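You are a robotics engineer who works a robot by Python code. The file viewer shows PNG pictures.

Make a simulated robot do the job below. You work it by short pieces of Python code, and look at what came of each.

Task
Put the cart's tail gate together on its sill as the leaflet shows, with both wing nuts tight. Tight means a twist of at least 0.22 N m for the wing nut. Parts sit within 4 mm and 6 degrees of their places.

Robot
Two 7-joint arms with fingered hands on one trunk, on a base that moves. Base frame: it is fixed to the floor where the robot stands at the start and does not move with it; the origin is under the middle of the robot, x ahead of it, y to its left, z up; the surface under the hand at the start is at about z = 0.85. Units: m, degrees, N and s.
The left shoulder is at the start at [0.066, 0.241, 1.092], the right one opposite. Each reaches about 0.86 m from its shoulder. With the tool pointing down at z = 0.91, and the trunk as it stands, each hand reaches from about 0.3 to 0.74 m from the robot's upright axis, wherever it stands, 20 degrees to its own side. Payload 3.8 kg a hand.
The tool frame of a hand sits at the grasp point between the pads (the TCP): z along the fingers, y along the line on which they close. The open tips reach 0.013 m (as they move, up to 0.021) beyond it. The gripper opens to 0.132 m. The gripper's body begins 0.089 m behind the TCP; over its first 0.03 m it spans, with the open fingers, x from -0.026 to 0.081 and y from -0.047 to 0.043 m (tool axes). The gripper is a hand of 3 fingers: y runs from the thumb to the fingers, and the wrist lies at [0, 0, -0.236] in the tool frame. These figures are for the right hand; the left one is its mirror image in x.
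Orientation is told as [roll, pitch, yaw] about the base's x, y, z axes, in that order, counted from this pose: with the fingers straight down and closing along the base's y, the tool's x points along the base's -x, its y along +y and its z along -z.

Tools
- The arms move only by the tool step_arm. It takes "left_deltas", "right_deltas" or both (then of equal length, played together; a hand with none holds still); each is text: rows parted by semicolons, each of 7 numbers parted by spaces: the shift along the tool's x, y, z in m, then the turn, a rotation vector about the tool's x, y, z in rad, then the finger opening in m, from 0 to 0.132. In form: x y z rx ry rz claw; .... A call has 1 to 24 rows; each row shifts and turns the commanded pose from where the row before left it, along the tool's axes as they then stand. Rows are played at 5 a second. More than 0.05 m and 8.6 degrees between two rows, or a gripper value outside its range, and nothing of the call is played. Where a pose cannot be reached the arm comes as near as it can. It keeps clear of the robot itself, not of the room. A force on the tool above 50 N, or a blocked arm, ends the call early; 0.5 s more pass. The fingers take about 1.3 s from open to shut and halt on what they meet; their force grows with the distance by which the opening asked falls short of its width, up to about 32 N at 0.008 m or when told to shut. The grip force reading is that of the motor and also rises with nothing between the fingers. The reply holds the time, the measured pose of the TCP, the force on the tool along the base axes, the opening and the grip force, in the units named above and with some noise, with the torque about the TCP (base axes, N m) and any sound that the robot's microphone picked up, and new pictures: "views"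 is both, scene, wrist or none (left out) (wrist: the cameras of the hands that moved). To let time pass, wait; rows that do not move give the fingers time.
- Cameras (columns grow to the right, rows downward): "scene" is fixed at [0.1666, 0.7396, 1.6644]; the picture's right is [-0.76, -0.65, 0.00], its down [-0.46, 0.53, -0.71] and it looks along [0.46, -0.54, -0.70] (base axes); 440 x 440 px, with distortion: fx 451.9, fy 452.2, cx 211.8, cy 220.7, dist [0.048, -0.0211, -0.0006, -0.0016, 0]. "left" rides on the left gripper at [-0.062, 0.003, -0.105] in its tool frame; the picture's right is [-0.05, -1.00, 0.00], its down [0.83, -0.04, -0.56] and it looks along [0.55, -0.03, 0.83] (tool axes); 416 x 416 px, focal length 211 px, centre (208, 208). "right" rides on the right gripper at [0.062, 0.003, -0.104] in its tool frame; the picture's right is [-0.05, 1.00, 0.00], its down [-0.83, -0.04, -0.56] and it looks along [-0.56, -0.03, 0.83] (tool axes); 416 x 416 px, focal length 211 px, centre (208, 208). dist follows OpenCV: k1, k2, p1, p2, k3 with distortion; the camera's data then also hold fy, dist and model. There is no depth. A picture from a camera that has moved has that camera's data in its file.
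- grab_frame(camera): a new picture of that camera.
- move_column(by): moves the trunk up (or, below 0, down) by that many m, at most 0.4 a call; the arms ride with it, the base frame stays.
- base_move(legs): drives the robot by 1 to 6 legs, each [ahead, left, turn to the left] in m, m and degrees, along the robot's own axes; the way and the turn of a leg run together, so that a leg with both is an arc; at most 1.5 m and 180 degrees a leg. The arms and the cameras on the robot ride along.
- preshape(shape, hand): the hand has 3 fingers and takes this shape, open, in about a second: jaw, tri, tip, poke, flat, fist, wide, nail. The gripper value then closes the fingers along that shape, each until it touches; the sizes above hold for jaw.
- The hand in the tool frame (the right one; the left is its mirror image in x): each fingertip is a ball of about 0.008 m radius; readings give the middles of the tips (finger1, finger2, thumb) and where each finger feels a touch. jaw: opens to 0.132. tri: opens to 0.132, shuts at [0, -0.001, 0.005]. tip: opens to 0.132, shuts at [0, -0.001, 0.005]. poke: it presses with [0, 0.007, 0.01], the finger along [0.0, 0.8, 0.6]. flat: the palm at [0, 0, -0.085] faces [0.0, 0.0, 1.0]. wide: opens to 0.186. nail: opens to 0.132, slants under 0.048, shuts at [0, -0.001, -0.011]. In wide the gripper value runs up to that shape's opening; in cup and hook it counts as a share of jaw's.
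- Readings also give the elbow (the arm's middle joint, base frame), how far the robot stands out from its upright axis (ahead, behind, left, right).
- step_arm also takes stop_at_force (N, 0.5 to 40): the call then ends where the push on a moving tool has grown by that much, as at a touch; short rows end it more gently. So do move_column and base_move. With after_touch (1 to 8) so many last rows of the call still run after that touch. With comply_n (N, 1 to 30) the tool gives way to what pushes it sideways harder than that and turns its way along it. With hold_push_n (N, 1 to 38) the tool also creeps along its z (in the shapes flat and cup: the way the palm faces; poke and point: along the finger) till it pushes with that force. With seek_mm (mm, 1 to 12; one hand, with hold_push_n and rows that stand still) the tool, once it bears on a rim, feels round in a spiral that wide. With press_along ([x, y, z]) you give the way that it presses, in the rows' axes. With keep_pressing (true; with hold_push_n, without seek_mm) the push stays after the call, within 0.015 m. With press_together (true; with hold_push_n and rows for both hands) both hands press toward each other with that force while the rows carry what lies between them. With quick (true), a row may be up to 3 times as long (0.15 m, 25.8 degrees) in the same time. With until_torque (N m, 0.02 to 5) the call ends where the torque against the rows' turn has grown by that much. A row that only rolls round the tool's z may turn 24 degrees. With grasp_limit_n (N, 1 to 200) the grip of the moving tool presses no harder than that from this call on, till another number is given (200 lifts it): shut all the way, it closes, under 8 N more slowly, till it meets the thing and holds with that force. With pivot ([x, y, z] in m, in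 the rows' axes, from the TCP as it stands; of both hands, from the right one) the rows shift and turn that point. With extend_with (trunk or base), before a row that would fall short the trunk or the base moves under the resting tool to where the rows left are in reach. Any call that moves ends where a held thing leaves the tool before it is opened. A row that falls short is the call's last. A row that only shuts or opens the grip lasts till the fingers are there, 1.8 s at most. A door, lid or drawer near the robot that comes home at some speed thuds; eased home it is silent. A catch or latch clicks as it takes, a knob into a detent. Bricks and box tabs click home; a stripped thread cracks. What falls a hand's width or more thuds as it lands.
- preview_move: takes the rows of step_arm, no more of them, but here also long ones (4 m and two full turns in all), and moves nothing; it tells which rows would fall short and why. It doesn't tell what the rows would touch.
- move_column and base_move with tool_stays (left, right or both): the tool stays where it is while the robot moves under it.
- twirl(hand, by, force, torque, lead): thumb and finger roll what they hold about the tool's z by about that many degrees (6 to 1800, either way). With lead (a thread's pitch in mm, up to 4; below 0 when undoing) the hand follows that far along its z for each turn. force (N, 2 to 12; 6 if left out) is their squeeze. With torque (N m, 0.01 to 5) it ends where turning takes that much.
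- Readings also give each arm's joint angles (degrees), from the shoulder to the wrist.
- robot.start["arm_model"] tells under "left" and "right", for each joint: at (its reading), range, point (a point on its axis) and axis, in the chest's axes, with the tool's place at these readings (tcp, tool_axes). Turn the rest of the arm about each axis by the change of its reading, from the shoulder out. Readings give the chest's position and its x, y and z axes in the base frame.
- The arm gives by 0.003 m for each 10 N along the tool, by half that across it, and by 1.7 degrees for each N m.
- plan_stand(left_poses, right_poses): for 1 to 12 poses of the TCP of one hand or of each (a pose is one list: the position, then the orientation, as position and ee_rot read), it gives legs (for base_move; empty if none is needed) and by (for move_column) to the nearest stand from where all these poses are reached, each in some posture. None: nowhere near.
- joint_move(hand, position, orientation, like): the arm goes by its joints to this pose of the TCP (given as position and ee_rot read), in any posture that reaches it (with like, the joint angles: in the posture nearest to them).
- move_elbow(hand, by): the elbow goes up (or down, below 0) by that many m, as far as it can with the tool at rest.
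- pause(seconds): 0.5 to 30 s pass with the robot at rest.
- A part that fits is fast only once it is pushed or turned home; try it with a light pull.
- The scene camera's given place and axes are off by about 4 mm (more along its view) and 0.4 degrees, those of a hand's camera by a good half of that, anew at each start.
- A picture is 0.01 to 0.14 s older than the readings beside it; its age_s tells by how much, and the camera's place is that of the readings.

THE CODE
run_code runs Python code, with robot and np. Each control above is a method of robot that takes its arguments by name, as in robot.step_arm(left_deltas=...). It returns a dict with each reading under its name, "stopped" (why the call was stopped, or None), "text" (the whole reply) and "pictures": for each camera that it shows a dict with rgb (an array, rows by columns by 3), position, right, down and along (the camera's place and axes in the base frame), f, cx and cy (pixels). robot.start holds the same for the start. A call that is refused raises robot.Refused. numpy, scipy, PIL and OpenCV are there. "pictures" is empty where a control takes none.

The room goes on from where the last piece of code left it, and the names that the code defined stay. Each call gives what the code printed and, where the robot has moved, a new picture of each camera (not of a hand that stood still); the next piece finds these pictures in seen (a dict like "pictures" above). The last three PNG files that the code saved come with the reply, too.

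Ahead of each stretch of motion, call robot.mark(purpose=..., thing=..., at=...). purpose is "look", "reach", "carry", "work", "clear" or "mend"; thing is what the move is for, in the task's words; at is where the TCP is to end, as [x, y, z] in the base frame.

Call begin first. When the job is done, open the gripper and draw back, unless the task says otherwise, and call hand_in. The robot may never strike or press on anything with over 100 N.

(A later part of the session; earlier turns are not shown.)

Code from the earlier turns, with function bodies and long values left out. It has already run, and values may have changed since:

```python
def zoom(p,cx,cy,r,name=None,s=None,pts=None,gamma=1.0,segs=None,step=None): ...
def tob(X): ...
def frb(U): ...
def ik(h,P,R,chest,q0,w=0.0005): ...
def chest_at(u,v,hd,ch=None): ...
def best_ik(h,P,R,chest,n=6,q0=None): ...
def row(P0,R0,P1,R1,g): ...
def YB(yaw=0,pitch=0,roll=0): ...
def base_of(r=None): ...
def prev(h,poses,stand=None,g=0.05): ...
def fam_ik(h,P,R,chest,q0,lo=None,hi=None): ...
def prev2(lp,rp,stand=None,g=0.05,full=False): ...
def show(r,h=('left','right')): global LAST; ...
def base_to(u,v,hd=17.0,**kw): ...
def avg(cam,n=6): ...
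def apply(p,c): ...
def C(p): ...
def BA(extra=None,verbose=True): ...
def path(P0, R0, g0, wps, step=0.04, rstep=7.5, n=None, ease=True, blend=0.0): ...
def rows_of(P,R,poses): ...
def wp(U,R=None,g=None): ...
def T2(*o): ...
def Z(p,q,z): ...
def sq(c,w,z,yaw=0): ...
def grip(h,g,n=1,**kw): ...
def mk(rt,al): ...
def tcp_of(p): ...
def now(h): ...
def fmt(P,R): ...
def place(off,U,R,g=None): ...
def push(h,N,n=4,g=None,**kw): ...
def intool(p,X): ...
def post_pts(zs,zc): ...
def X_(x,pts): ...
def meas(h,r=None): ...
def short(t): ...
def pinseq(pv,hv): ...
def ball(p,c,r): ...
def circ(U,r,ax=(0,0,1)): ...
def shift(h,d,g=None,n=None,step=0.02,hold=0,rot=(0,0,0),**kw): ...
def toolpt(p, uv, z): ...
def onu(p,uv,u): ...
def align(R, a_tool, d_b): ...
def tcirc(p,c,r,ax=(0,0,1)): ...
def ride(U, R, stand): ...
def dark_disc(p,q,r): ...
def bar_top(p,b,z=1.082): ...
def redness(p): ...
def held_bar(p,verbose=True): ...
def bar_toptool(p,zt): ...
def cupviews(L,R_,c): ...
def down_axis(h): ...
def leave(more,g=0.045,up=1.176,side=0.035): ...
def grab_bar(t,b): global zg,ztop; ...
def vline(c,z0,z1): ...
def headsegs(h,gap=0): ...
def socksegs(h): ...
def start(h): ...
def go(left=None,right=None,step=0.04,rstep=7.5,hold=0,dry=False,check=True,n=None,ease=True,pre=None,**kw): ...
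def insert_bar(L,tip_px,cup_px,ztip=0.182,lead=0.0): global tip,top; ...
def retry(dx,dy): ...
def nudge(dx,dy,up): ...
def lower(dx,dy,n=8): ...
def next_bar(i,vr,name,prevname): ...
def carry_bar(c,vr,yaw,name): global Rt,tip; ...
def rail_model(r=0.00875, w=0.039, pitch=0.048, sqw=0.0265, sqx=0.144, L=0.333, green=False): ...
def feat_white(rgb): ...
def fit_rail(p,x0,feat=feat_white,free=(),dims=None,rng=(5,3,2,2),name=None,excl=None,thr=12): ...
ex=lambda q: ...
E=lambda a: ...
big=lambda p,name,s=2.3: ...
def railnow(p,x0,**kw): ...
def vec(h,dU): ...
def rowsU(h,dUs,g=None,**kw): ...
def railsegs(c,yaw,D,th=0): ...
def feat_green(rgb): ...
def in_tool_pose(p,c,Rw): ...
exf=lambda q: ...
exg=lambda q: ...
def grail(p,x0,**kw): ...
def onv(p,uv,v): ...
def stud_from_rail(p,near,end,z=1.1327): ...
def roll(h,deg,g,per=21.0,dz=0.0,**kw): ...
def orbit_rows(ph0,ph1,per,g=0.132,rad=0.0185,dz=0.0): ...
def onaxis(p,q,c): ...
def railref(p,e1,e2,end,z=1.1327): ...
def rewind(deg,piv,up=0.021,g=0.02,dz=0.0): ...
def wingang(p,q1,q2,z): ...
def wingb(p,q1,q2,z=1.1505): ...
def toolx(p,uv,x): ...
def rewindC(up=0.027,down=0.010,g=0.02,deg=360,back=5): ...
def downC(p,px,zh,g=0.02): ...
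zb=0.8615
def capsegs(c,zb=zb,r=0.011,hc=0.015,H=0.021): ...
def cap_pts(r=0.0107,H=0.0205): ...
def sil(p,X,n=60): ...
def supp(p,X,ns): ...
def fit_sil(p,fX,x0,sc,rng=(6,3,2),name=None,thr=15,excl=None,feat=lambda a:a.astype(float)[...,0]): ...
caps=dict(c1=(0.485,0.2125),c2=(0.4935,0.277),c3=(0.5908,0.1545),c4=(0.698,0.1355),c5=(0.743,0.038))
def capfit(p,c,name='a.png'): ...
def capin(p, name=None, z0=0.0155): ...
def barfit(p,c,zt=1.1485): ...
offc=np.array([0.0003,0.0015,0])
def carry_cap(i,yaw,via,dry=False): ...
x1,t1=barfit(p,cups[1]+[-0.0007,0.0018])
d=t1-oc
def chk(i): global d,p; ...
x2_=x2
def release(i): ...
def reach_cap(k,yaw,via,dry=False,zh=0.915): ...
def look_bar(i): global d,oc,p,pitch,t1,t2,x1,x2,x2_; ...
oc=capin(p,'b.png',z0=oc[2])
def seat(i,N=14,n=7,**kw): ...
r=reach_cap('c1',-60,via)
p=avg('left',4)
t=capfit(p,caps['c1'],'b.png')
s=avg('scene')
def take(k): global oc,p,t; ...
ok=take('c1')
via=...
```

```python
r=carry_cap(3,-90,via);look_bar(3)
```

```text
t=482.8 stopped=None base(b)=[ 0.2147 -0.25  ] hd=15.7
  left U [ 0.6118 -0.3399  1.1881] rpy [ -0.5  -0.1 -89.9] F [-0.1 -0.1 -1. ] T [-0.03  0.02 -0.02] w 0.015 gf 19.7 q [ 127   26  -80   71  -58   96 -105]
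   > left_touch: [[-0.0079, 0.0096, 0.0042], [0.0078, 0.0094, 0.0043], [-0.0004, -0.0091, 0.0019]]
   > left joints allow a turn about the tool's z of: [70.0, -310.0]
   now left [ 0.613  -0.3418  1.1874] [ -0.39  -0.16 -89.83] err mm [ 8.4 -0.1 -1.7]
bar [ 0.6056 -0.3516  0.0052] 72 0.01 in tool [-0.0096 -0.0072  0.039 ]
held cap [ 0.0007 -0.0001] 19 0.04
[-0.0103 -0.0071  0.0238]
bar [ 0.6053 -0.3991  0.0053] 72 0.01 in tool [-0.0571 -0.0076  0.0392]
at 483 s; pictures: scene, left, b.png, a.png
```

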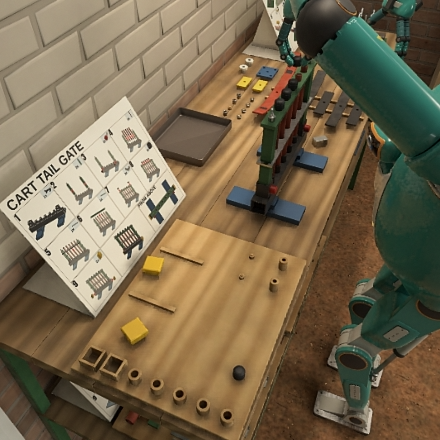

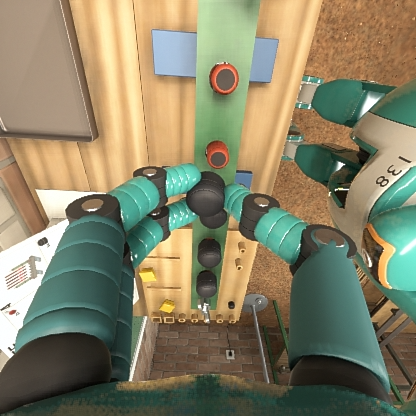

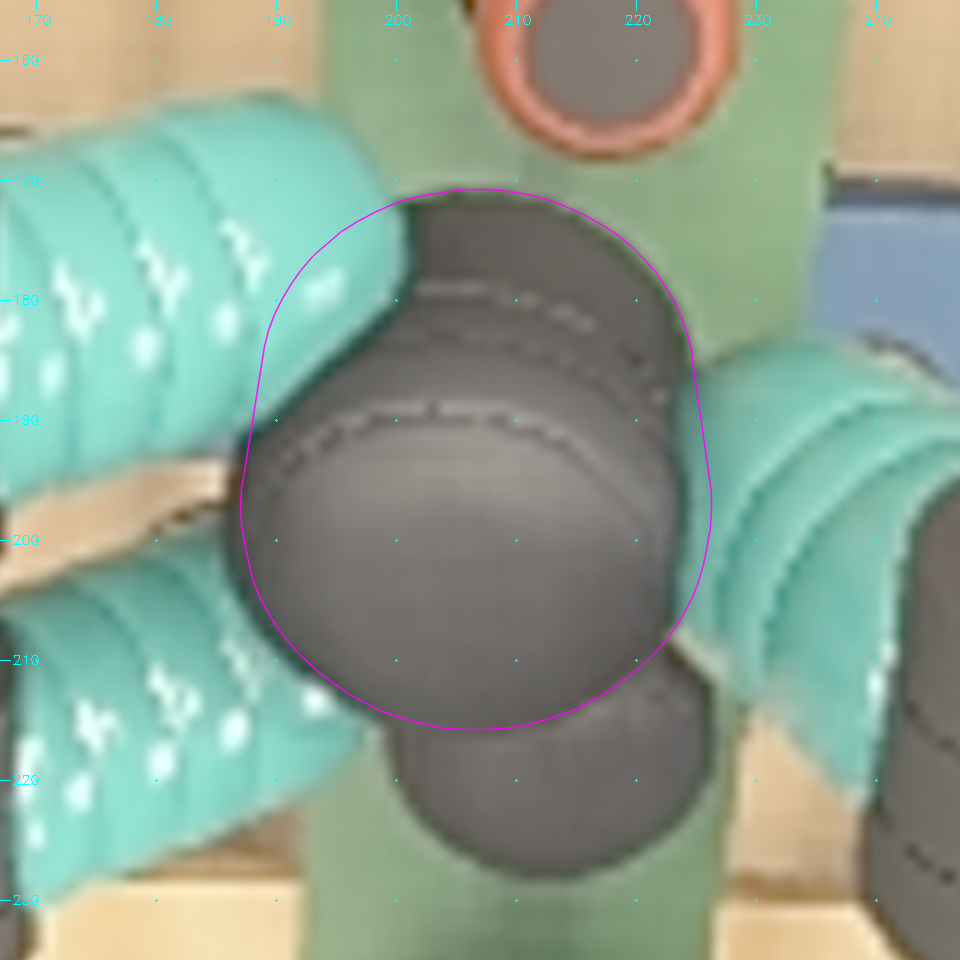

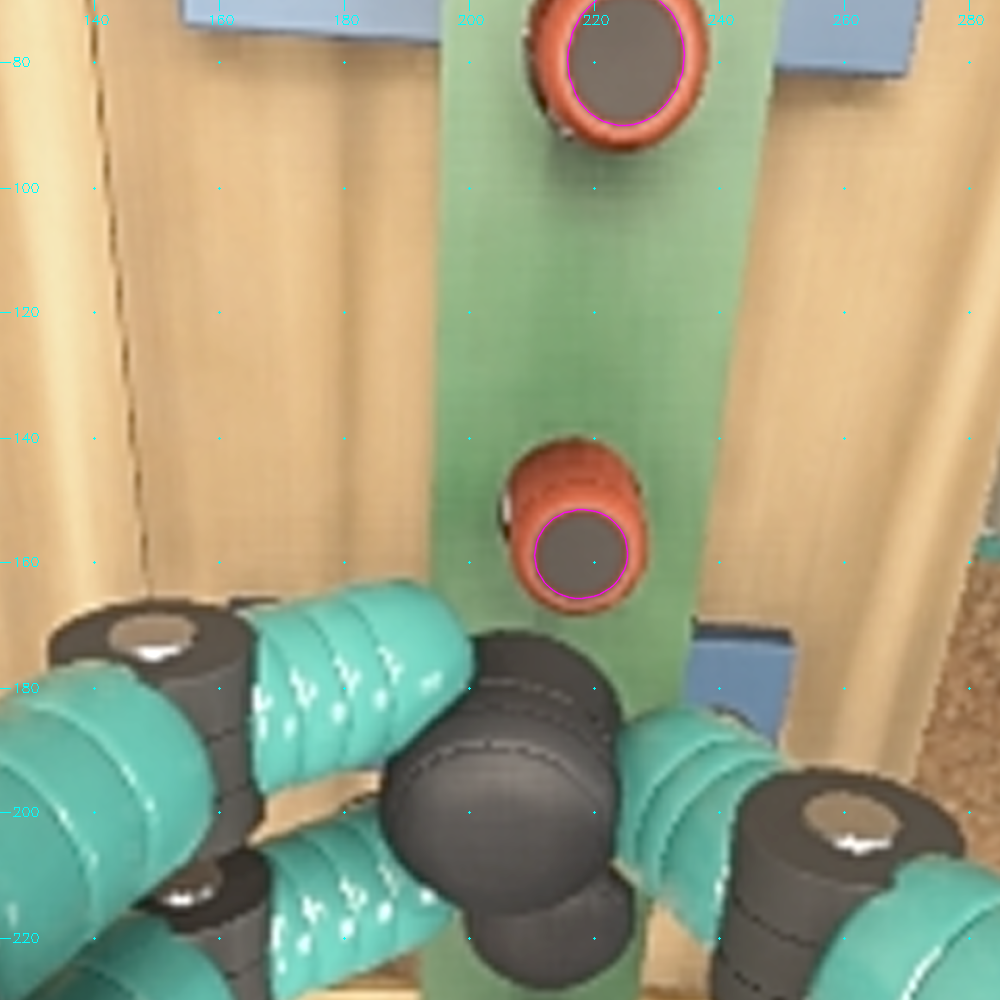

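```python
P,R=tcp_of(p)
r=shift('left',[d[0],d[1]-0.0008,d[2]-0.006],n=2,rot=(-2.5,0,0))
p=avg('left',4);oc=capin(p,'b.png',z0=oc[2]);chk(3);print(tob(tcp_of(p)[1]@d).round(4))
```

```text
t=483.6 stopped=None base(b)=[ 0.2147 -0.25  ] hd=15.7
  left U [ 0.603  -0.3502  1.1676] rpy [  2.2   0.1 -89.9] F [-0.3 -0.1 -0.5] T [-0.    0.02 -0.01] w 0.015 gf 20.4 q [ 127   26  -81   76  -60   92 -101]
   > left_touch: [[-0.008, 0.0088, 0.0045], [0.0081, 0.0094, 0.0045], [0.0005, -0.0086, 0.0017]]
   > left joints allow a turn about the tool's z of: [70.0, -310.0]
   now [ 0.6035 -0.3507  1.1687] [  2.13   0.13 -89.87]
held cap [ 0.0008 -0.0001] 25 0.24
bar [ 0.6038 -0.3976  0.0054] 72 0.03 in tool [-0.047  -0.0006  0.0201]
bar-cap [-0.0003 -0.0001  0.005 ]
[ 0.0001 -0.0003 -0.0051]
at 484 s; pictures: scene, left, b.png, a.png
```

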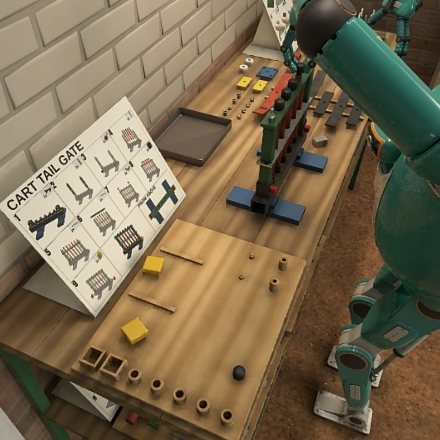

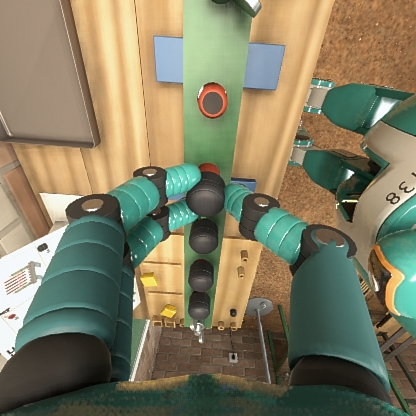

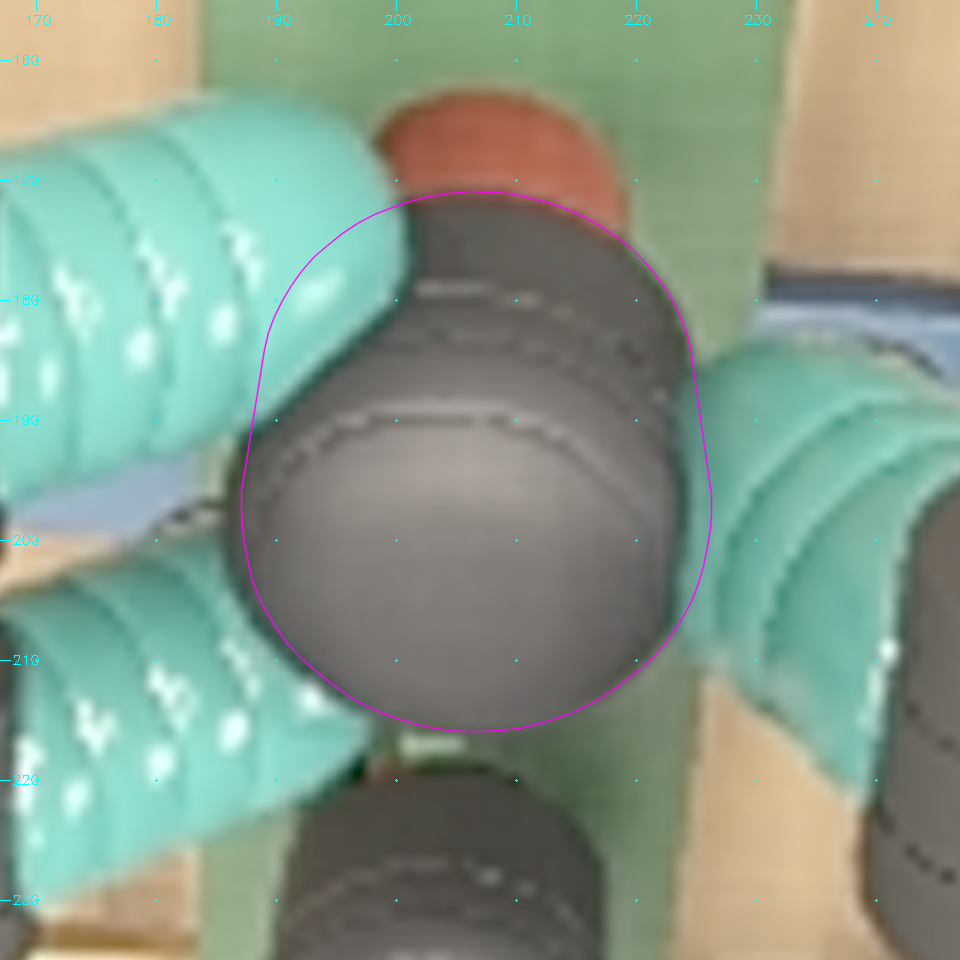

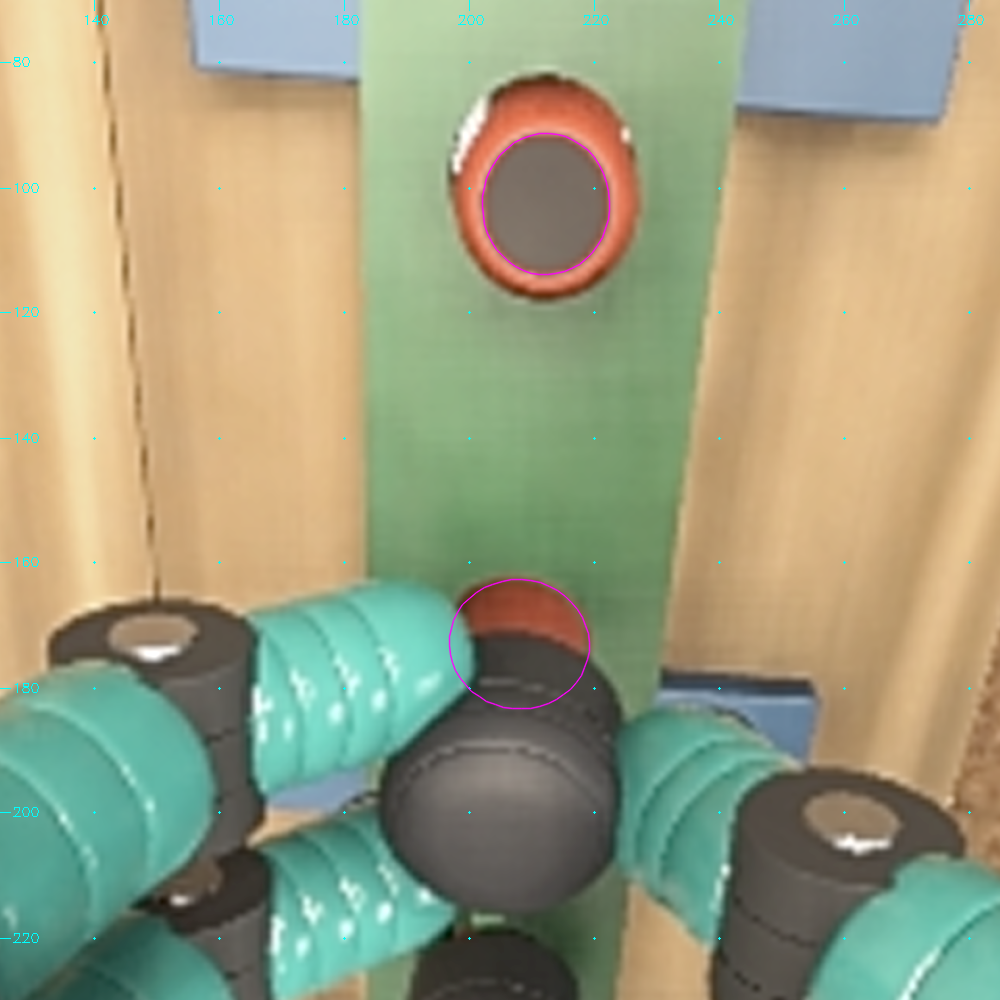

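```python
ax=tcp_of(p)[1].T@np.array([0,0,-1.])
r=seat(3,N=13,press_along=[float(a) for a in ax])
p=avg('left',4);x2,t2=barfit(p,x2_[:2]);zoom(p,205,150,80,'a.png',gamma=0.8);
```

```text
t=485.2 stopped=None base(b)=[ 0.2147 -0.25  ] hd=15.7
  left U [ 0.6033 -0.3514  1.1491] rpy [  2.3  -0.1 -89.6] F [-0.   1.4 14.5] T [-0.01 -0.01  0.03] w 0.0158 gf 19.9 q [ 125   26  -82   78  -62   90 -100]
   > left_mean force: [0.09, 0.42, 6.43]
   > left_touch: [[-0.0079, 0.0091, 0.0044], [0.0073, 0.009, 0.0038], [0.0001, -0.0093, 0.0025]]
   > right_mean force: [-0.21, 0.2, -0.25]
   > left joints allow a turn about the tool's z of: [70.0, -310.0]
   > heard: snap
   now [ 0.6033 -0.3518  1.1492] [  2.44  -0.18 -89.64]
bar [ 0.6035 -0.3988  0.0054] 72 0.03 in tool [-0.047  -0.0001  0.0008]
at 485 s; pictures: scene, left, a.png
```

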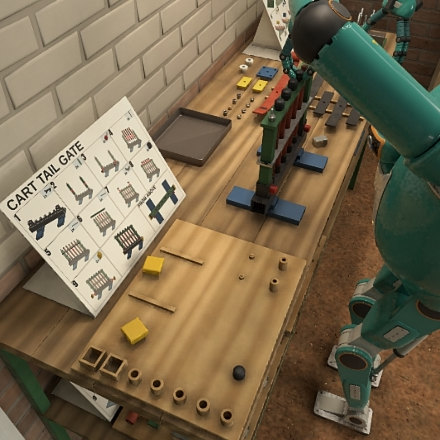

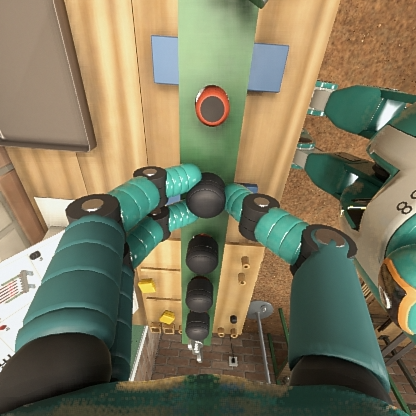

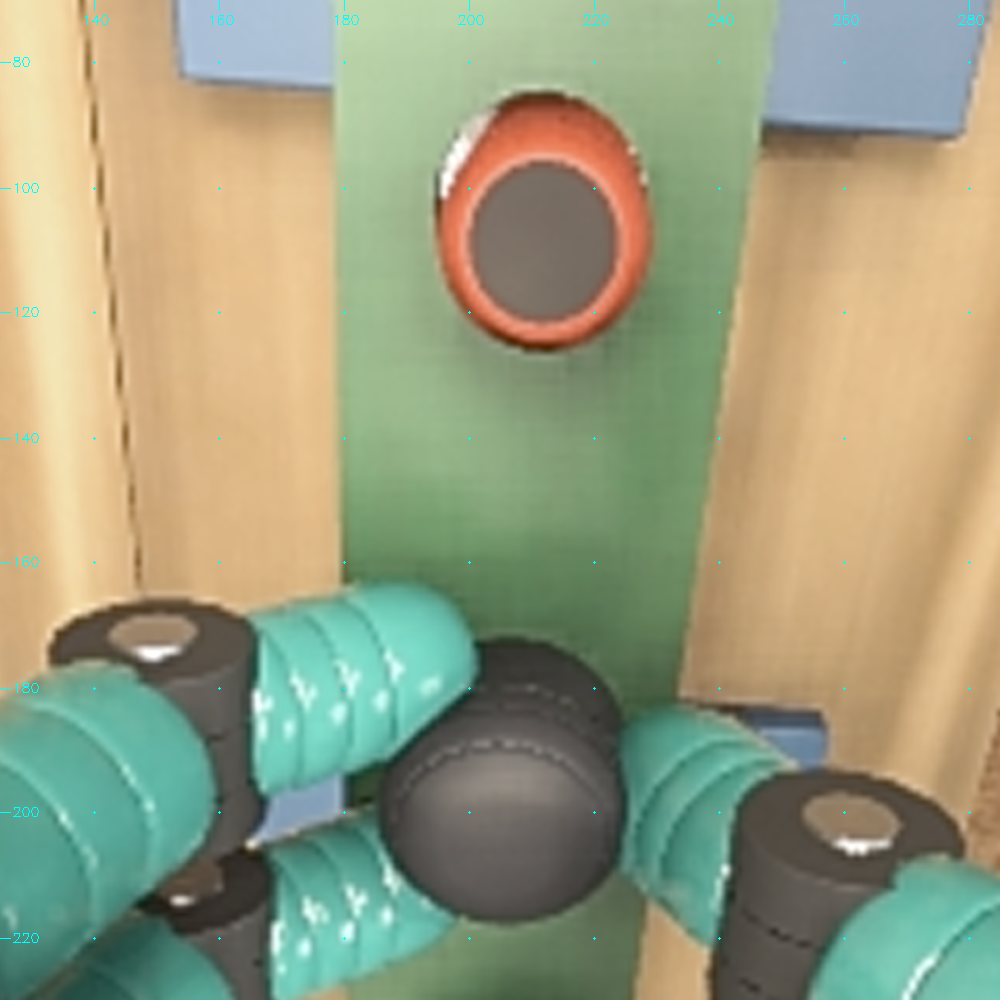

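```python
r=release(3)
via=[wp([0.60,-0.25,1.22],YB(-87),0.03),wp([0.575,-0.05,1.21],YB(-76),0.03),wp([0.52,0.17,1.12],YB(-62),0.03)]
pl=reach_cap('c2',-55,via,dry=True)
r=reach_cap('c2',-55,via)
p=avg('left',4);t=capfit(p,caps['c2'],'b.png');s=avg('scene');zoom(s,280,90,40,'c.png',gamma=0.7);
```

```text
t=486.5 stopped=None base(b)=[ 0.2147 -0.25  ] hd=15.7
  left U [ 0.6012 -0.3507  1.1819] rpy [  2.1   0.1 -89.8] F [ 0.6 -0.3  0.8] T [0.   0.   0.04] w 0.0293 gf 0.0 q [ 128   26  -80   74  -60   94 -102]
   > left joints allow a turn about the tool's z of: [70.0, -310.0]
   now [ 0.6029 -0.3507  1.1833] [  2.11   0.08 -89.83]
19 rows; preview: every row is in reach
t=491.4 stopped=None base(b)=[ 0.2147 -0.25  ] hd=15.7
  left U [0.4874 0.2746 0.9123] rpy [  0.4  -0.1 -55.3] F [-0.7  0.4  0.6] T [-0.   -0.01 -0.01] w 0.0287 gf 0.0 q [  89  118 -110  115  -82   61 -134]
   > left joints allow a turn about the tool's z of: [30.0, -300.0]
   now left [0.4881 0.2734 0.9113] [  0.41  -0.21 -55.26] err mm [-4.4 -2.5 -3.7]
cap [0.4947 0.2764] 71 0.23 in tool [-0.0011  0.0068  0.0498]
at 491 s; pictures: scene, right, left, b.png, c.png
```

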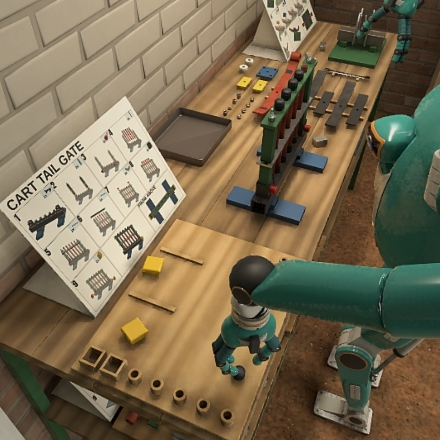

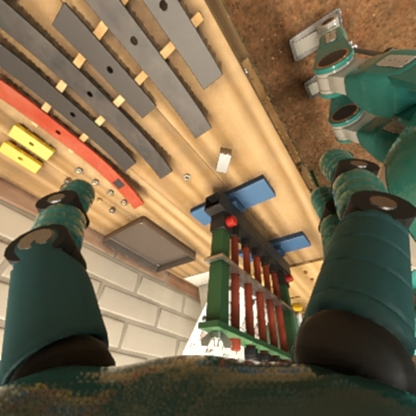

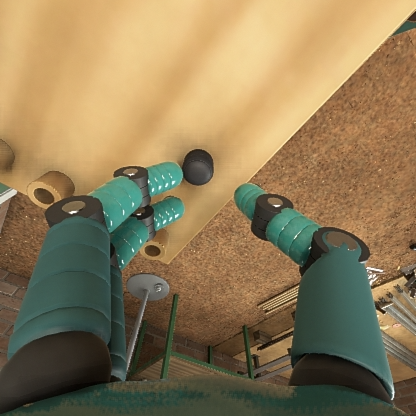

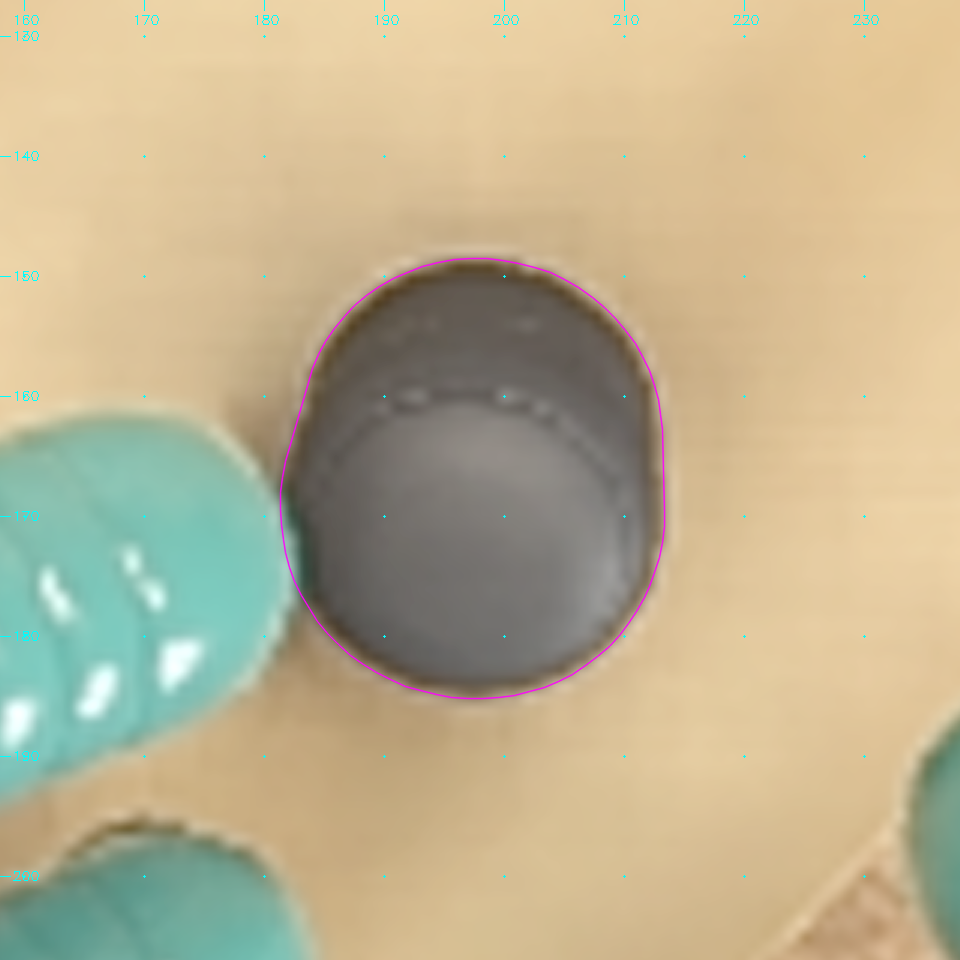

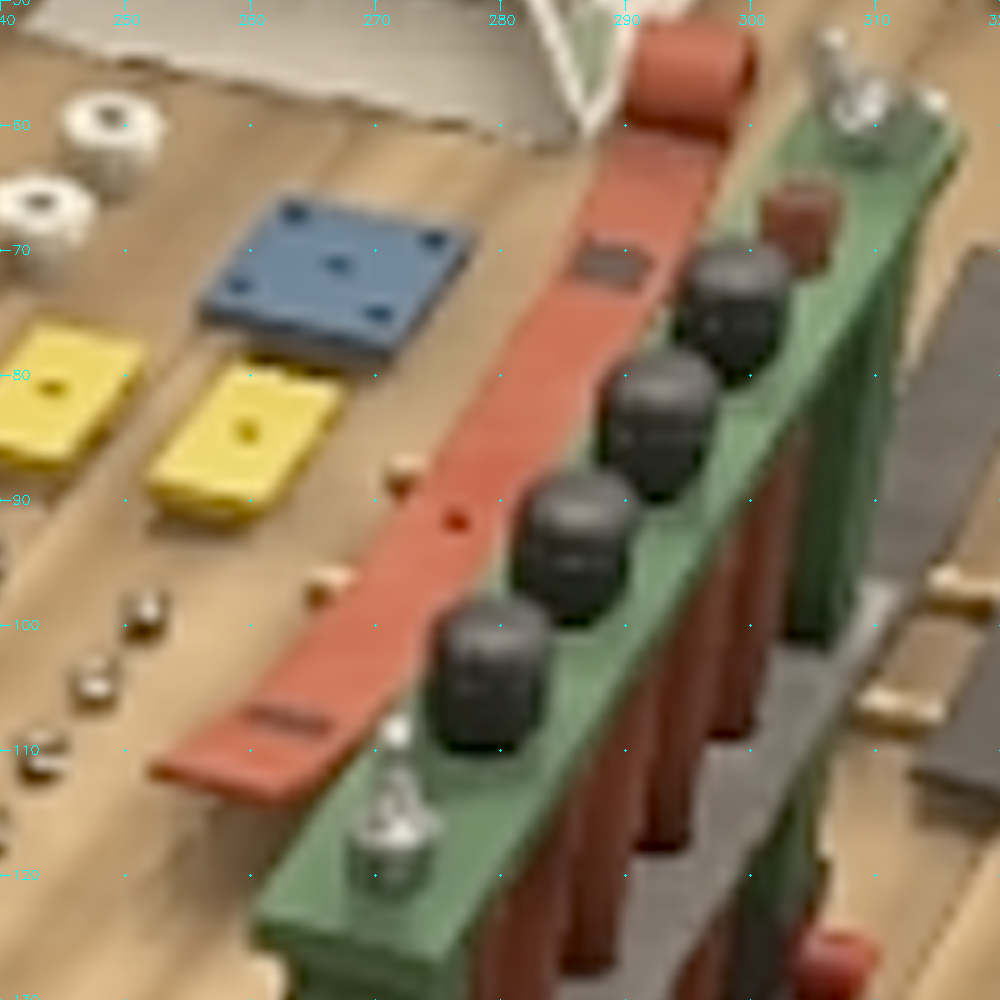

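```python
t=t-[0,0,0.0005]
ok=take('c2')
via=[wp([0.495,0.27,0.96],YB(-56),0),wp([0.54,0.10,1.15],YB(-68),0),wp([0.59,-0.13,1.225],YB(-82),0),wp([0.60,-0.33,1.218],YB(-89),0)]
if ok: carry_cap(4,-90,via,dry=True);
```

```text
t=492.6 stopped=None base(b)=[ 0.2147 -0.25  ] hd=15.7
  left U [0.4924 0.2766 0.8808] rpy [  0.2  -0.1 -55.2] F [-0.3  0.4  0.5] T [ 0.02 -0.01 -0.01] w 0.0287 gf 0.1 q [  86  114 -112  113  -83   55 -133]
   > left joints allow a turn about the tool's z of: [30.0, -300.0]
   now [0.4941 0.2775 0.8804] [  0.37  -0.19 -55.29]
cap [0.4943 0.2778] 72 0.25 in tool [0.0002 0.0002 0.0189]
CHECK
at 493 s; pictures: scene, left, b.png
```

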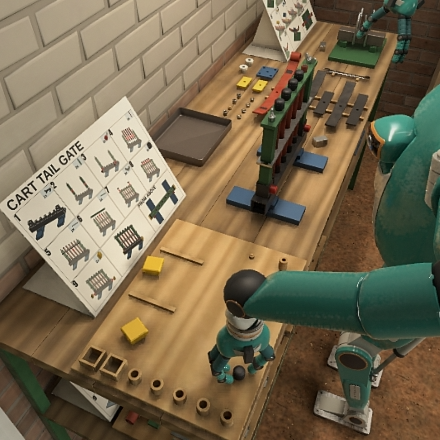

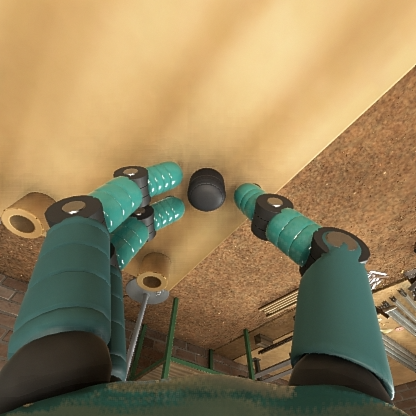

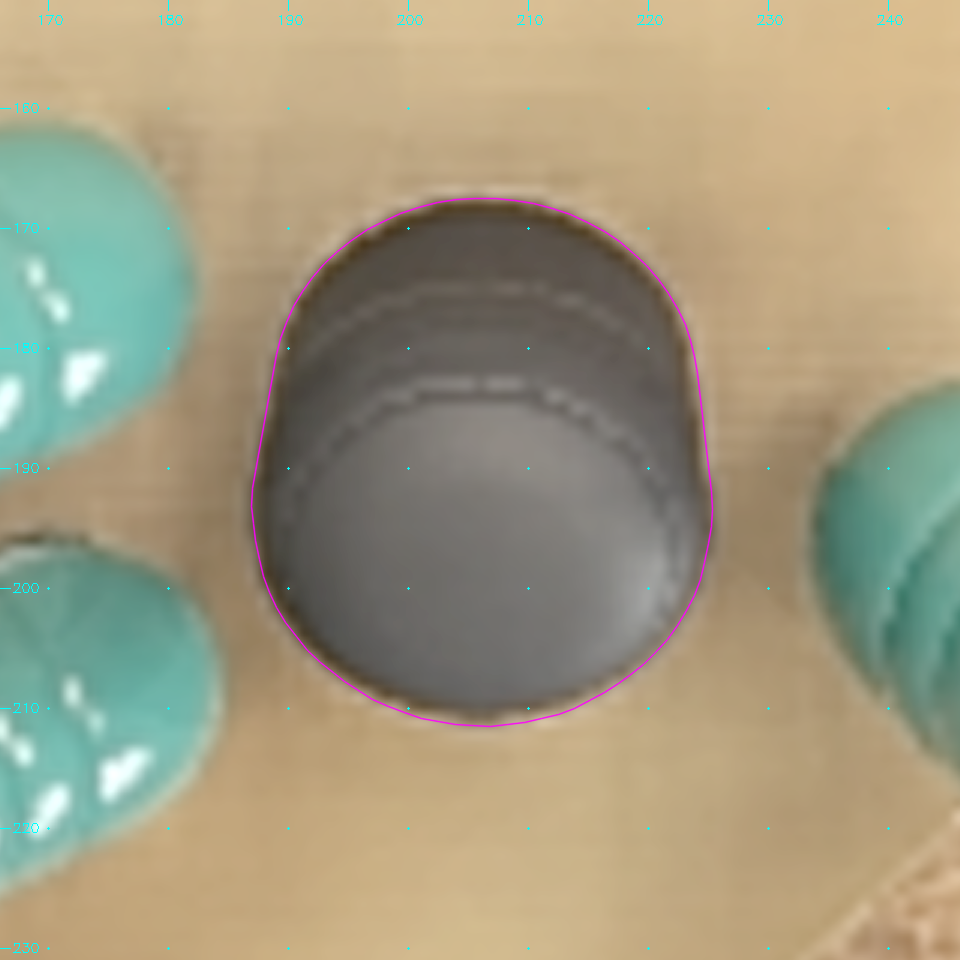

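```python
r=shift('left',[-0.0003,0,0.0025],n=1)
r=grip('left',0.0,grasp_limit_n=20)
p=avg('left',4);z0=tob(tcp_of(p)[0])[2]-zb;oc=capin(p,'b.png',z0=z0);print(oc,fmt(*now('left')))
carry_cap(4,-90,via,dry=True);
```

```text
t=493.8 stopped=None base(b)=[ 0.2147 -0.25  ] hd=15.7
  left U [0.4927 0.2764 0.8793] rpy [  0.2  -0.1 -55.2] F [1.  0.1 0. ] T [0.03 0.01 0.02] w 0.0287 gf 0.0 q [  85  113 -112  113  -83   54 -133]
   > left joints allow a turn about the tool's z of: [40.0, -300.0]
   now [0.4947 0.2769 0.8801] [  0.33  -0.15 -55.28]
t=494.9 stopped=None base(b)=[ 0.2147 -0.25  ] hd=15.7
  left U [0.4928 0.2765 0.8792] rpy [  0.2  -0.1 -55.2] F [0.2 0.2 0.6] T [-0.02 -0.02 -0.01] w 0.0143 gf 19.8 q [  85  113 -112  112  -83   54 -133]
   > left_mean force: [0.26, -0.09, -0.22]
   > left_touch: [[-0.007, 0.0112, 0.0049], [0.0084, 0.0088, 0.0053], [0.0003, -0.0095, 0.0043]]
   > right_mean force: [-0.09, 0.08, 0.01]
   > left joints allow a turn about the tool's z of: [40.0, -300.0]
   tips [[-0.0127, 0.0139, 0.0058], [0.0121, 0.0131, 0.0053], [-0.0004, -0.0165, 0.0036]]
held cap [ 0.0016 -0.0004] 30 0.14
[ 0.0016 -0.0004  0.0186] [0.4947 0.277  0.8801] [  0.33  -0.14 -55.28]
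20 rows; preview: every row is in reach
at 495 s; pictures: scene, left, b.png
```

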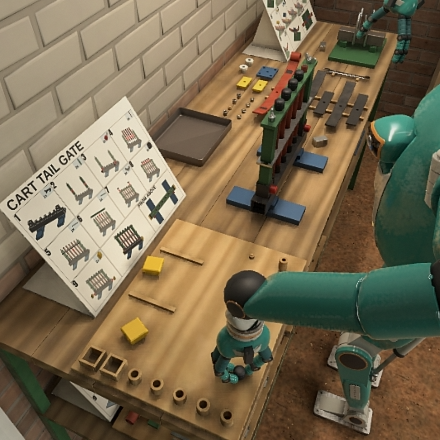

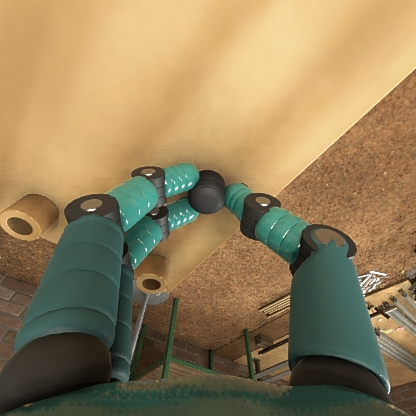

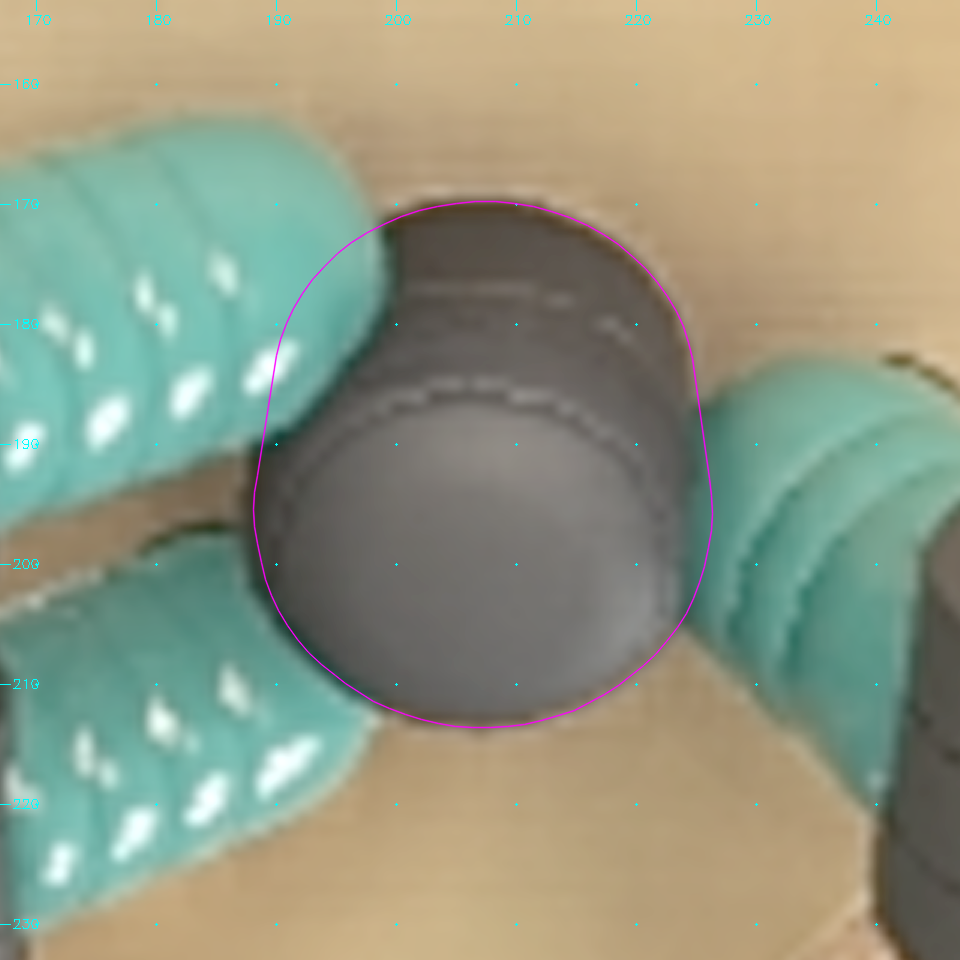

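```python
oc=capin(p,None,z0=0.0172)
r=carry_cap(4,-90,via);look_bar(4);big(p,'c.png');pb5=p
```

```text
held cap [ 0.0008 -0.0002] 30 0.05
t=500.3 stopped=None base(b)=[ 0.2147 -0.25  ] hd=15.7
  left U [ 0.6109 -0.3876  1.1865] rpy [ -0.3  -0.1 -89.8] F [ 0.8  1.1 -0.5] T [-0.04  0.01  0.  ] w 0.0139 gf 19.6 q [ 129   17  -80   59  -59   97 -107]
   > left_touch: [[-0.0084, 0.011, 0.0049], [0.0083, 0.0107, 0.0051], [-0.0004, -0.0094, 0.0045]]
   > left joints allow a turn about the tool's z of: [70.0, -310.0]
   now left [ 0.6113 -0.389   1.1893] [ -0.14  -0.15 -89.89] err mm [ 6.9  0.7 -1.9]
bar [ 0.6036 -0.3978  0.0053] 72 0.02 in tool [-0.0087 -0.0076  0.0409]
held cap [0.0003 0.0006] 21 0.03
[-0.009  -0.0082  0.0237]
at 500 s; pictures: scene, left, b.png, a.png, c.png
```

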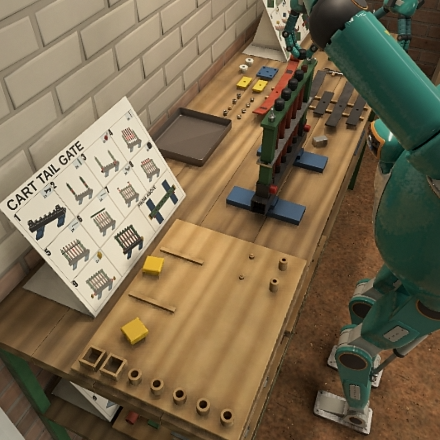

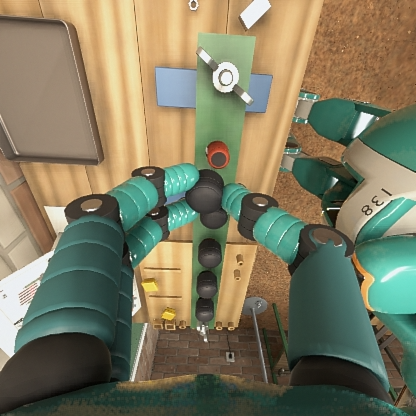

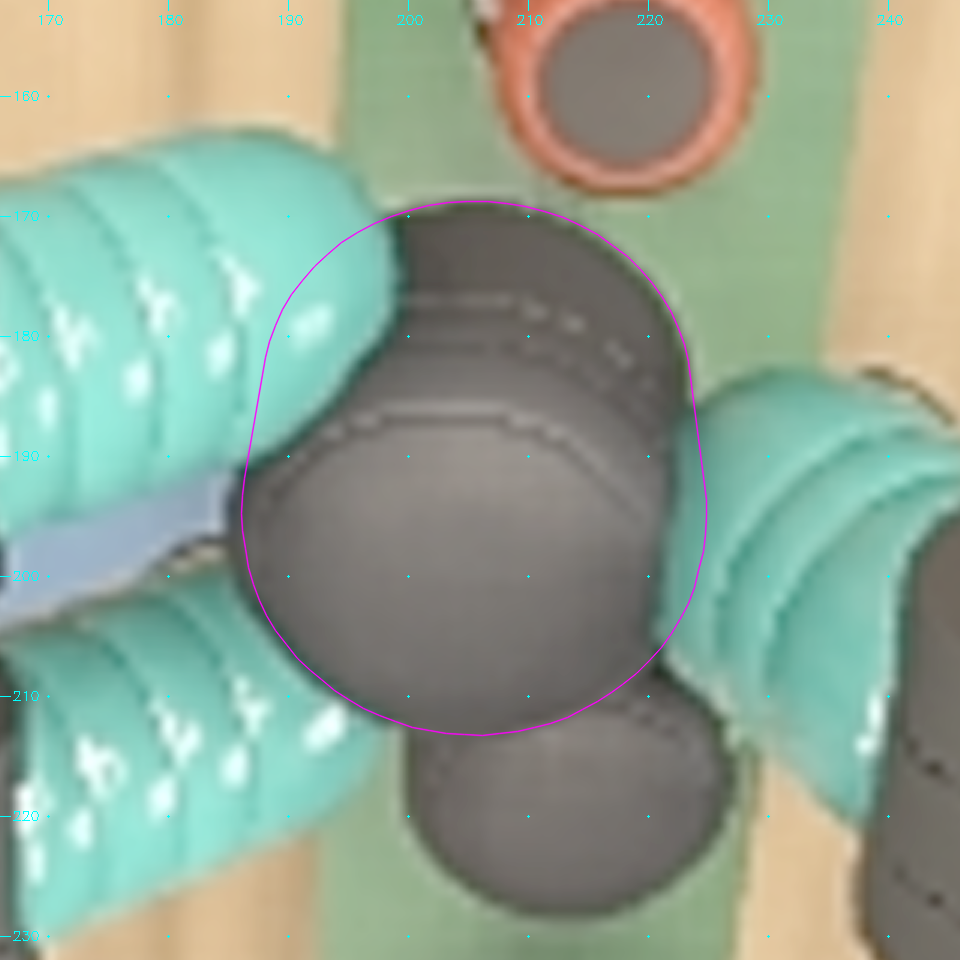

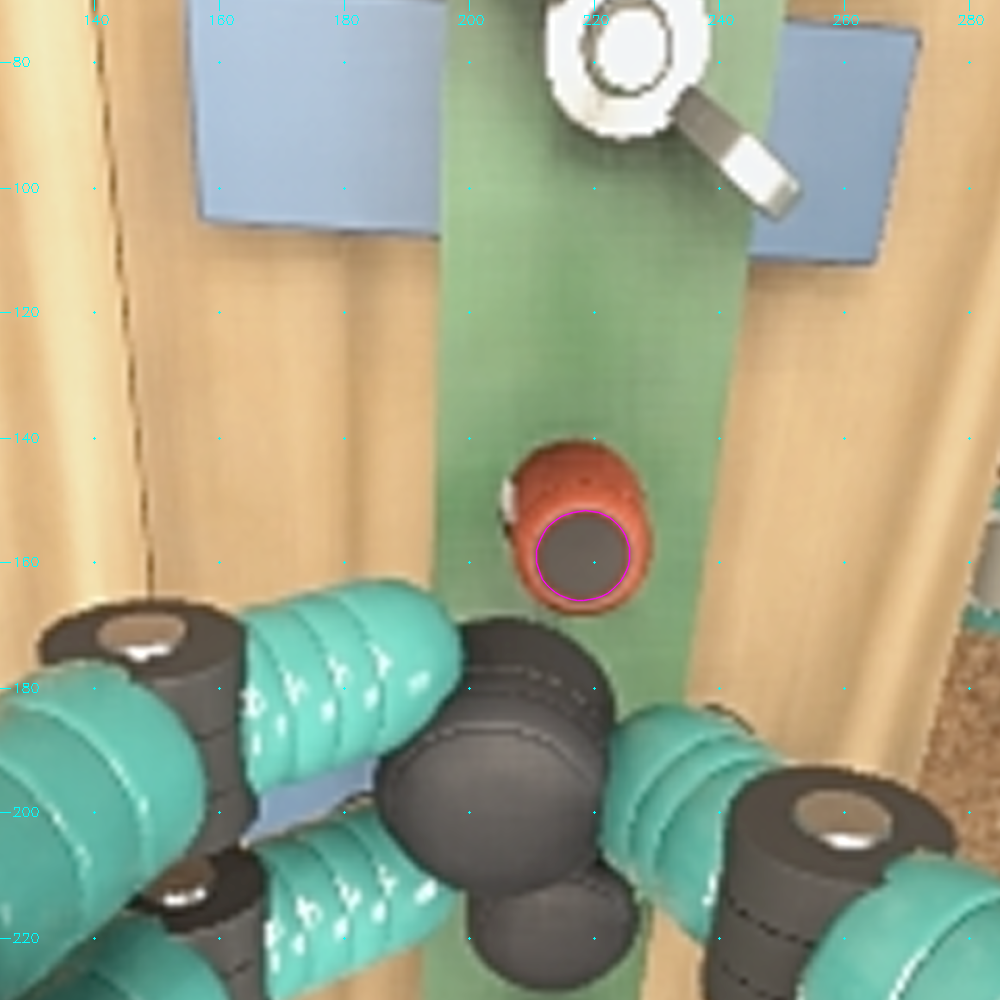

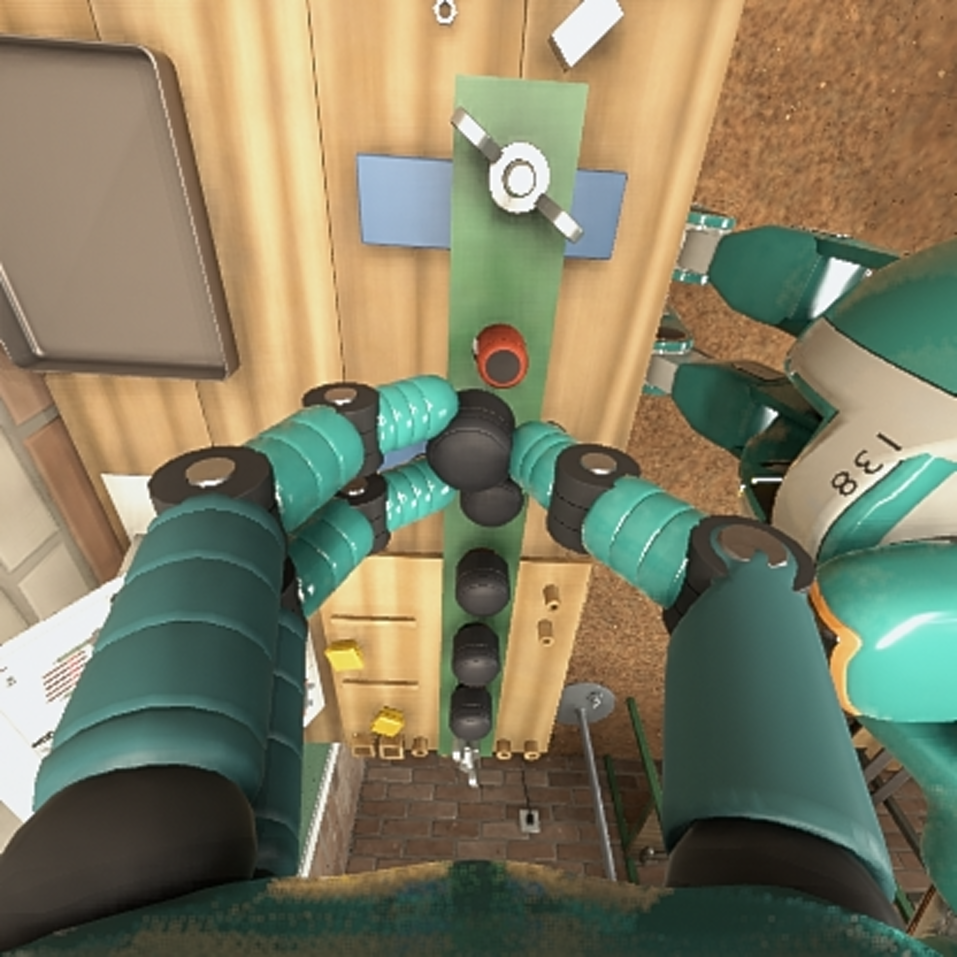

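```python
r=shift('left',[d[0],d[1]-0.0008,d[2]-0.006],n=2,rot=(-2.5,0,0))
p=avg('left',4);oc=capin(p,'b.png',z0=oc[2])
def footfit(p,c):
    t=np.linspace(0,2*np.pi,72,endpoint=False);O=np.c_[np.cos(t),np.sin(t),0*t]
    def excl(q):
        c=q.mean(0);a=np.degrees(np.arctan2(-(q[:,1]-c[1]),q[:,0]-c[0]));return ~((a>25)&(a<140))
    x,n,e=fit_sil(p,lambda x:frb(O*0.0084+[x[0],x[1],1.1327]),c,[1e-3]*2,rng=(4,2,1.5),thr=10,excl=excl,feat=lambda a:a.astype(float)[...,1]-a.astype(float)[...,0])
    print('foot',x.round(4),n,e);return x
f0=footfit(pb5,x1[:2]);f1=footfit(p,x1[:2]);c=x1[:2]+f1-f0
d=intool(p,[*c,1.1485])-oc;print(d.round(4))
zoom(C(p),205,150,80,'a.png',segs=[circ([*f1,1.1327],0.0084)],gamma=0.8);
```

```text
t=501.2 stopped=None base(b)=[ 0.2147 -0.25  ] hd=15.7
  left U [ 0.6042 -0.3982  1.1705] rpy [  2.2  -0.1 -89.8] F [-0.4  0.  -0.3] T [0. 0. 0.] w 0.0139 gf 19.8 q [ 130   17  -82   65  -59   93 -104]
   > left_touch: [[-0.0084, 0.0111, 0.0052], [0.0078, 0.0104, 0.0054], [0.0001, -0.0092, 0.0036]]
   > left joints allow a turn about the tool's z of: [70.0, -310.0]
   now [ 0.6044 -0.3974  1.1703] [  2.28  -0.19 -89.94]
held cap [0.0003 0.0007] 20 0.15
foot [ 0.604  -0.3979] 22 0.14
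foot [ 0.6051 -0.3977] 22 0.03
[-0.0005 -0.0013  0.0046]
at 501 s; pictures: scene, left, b.png, a.png
```

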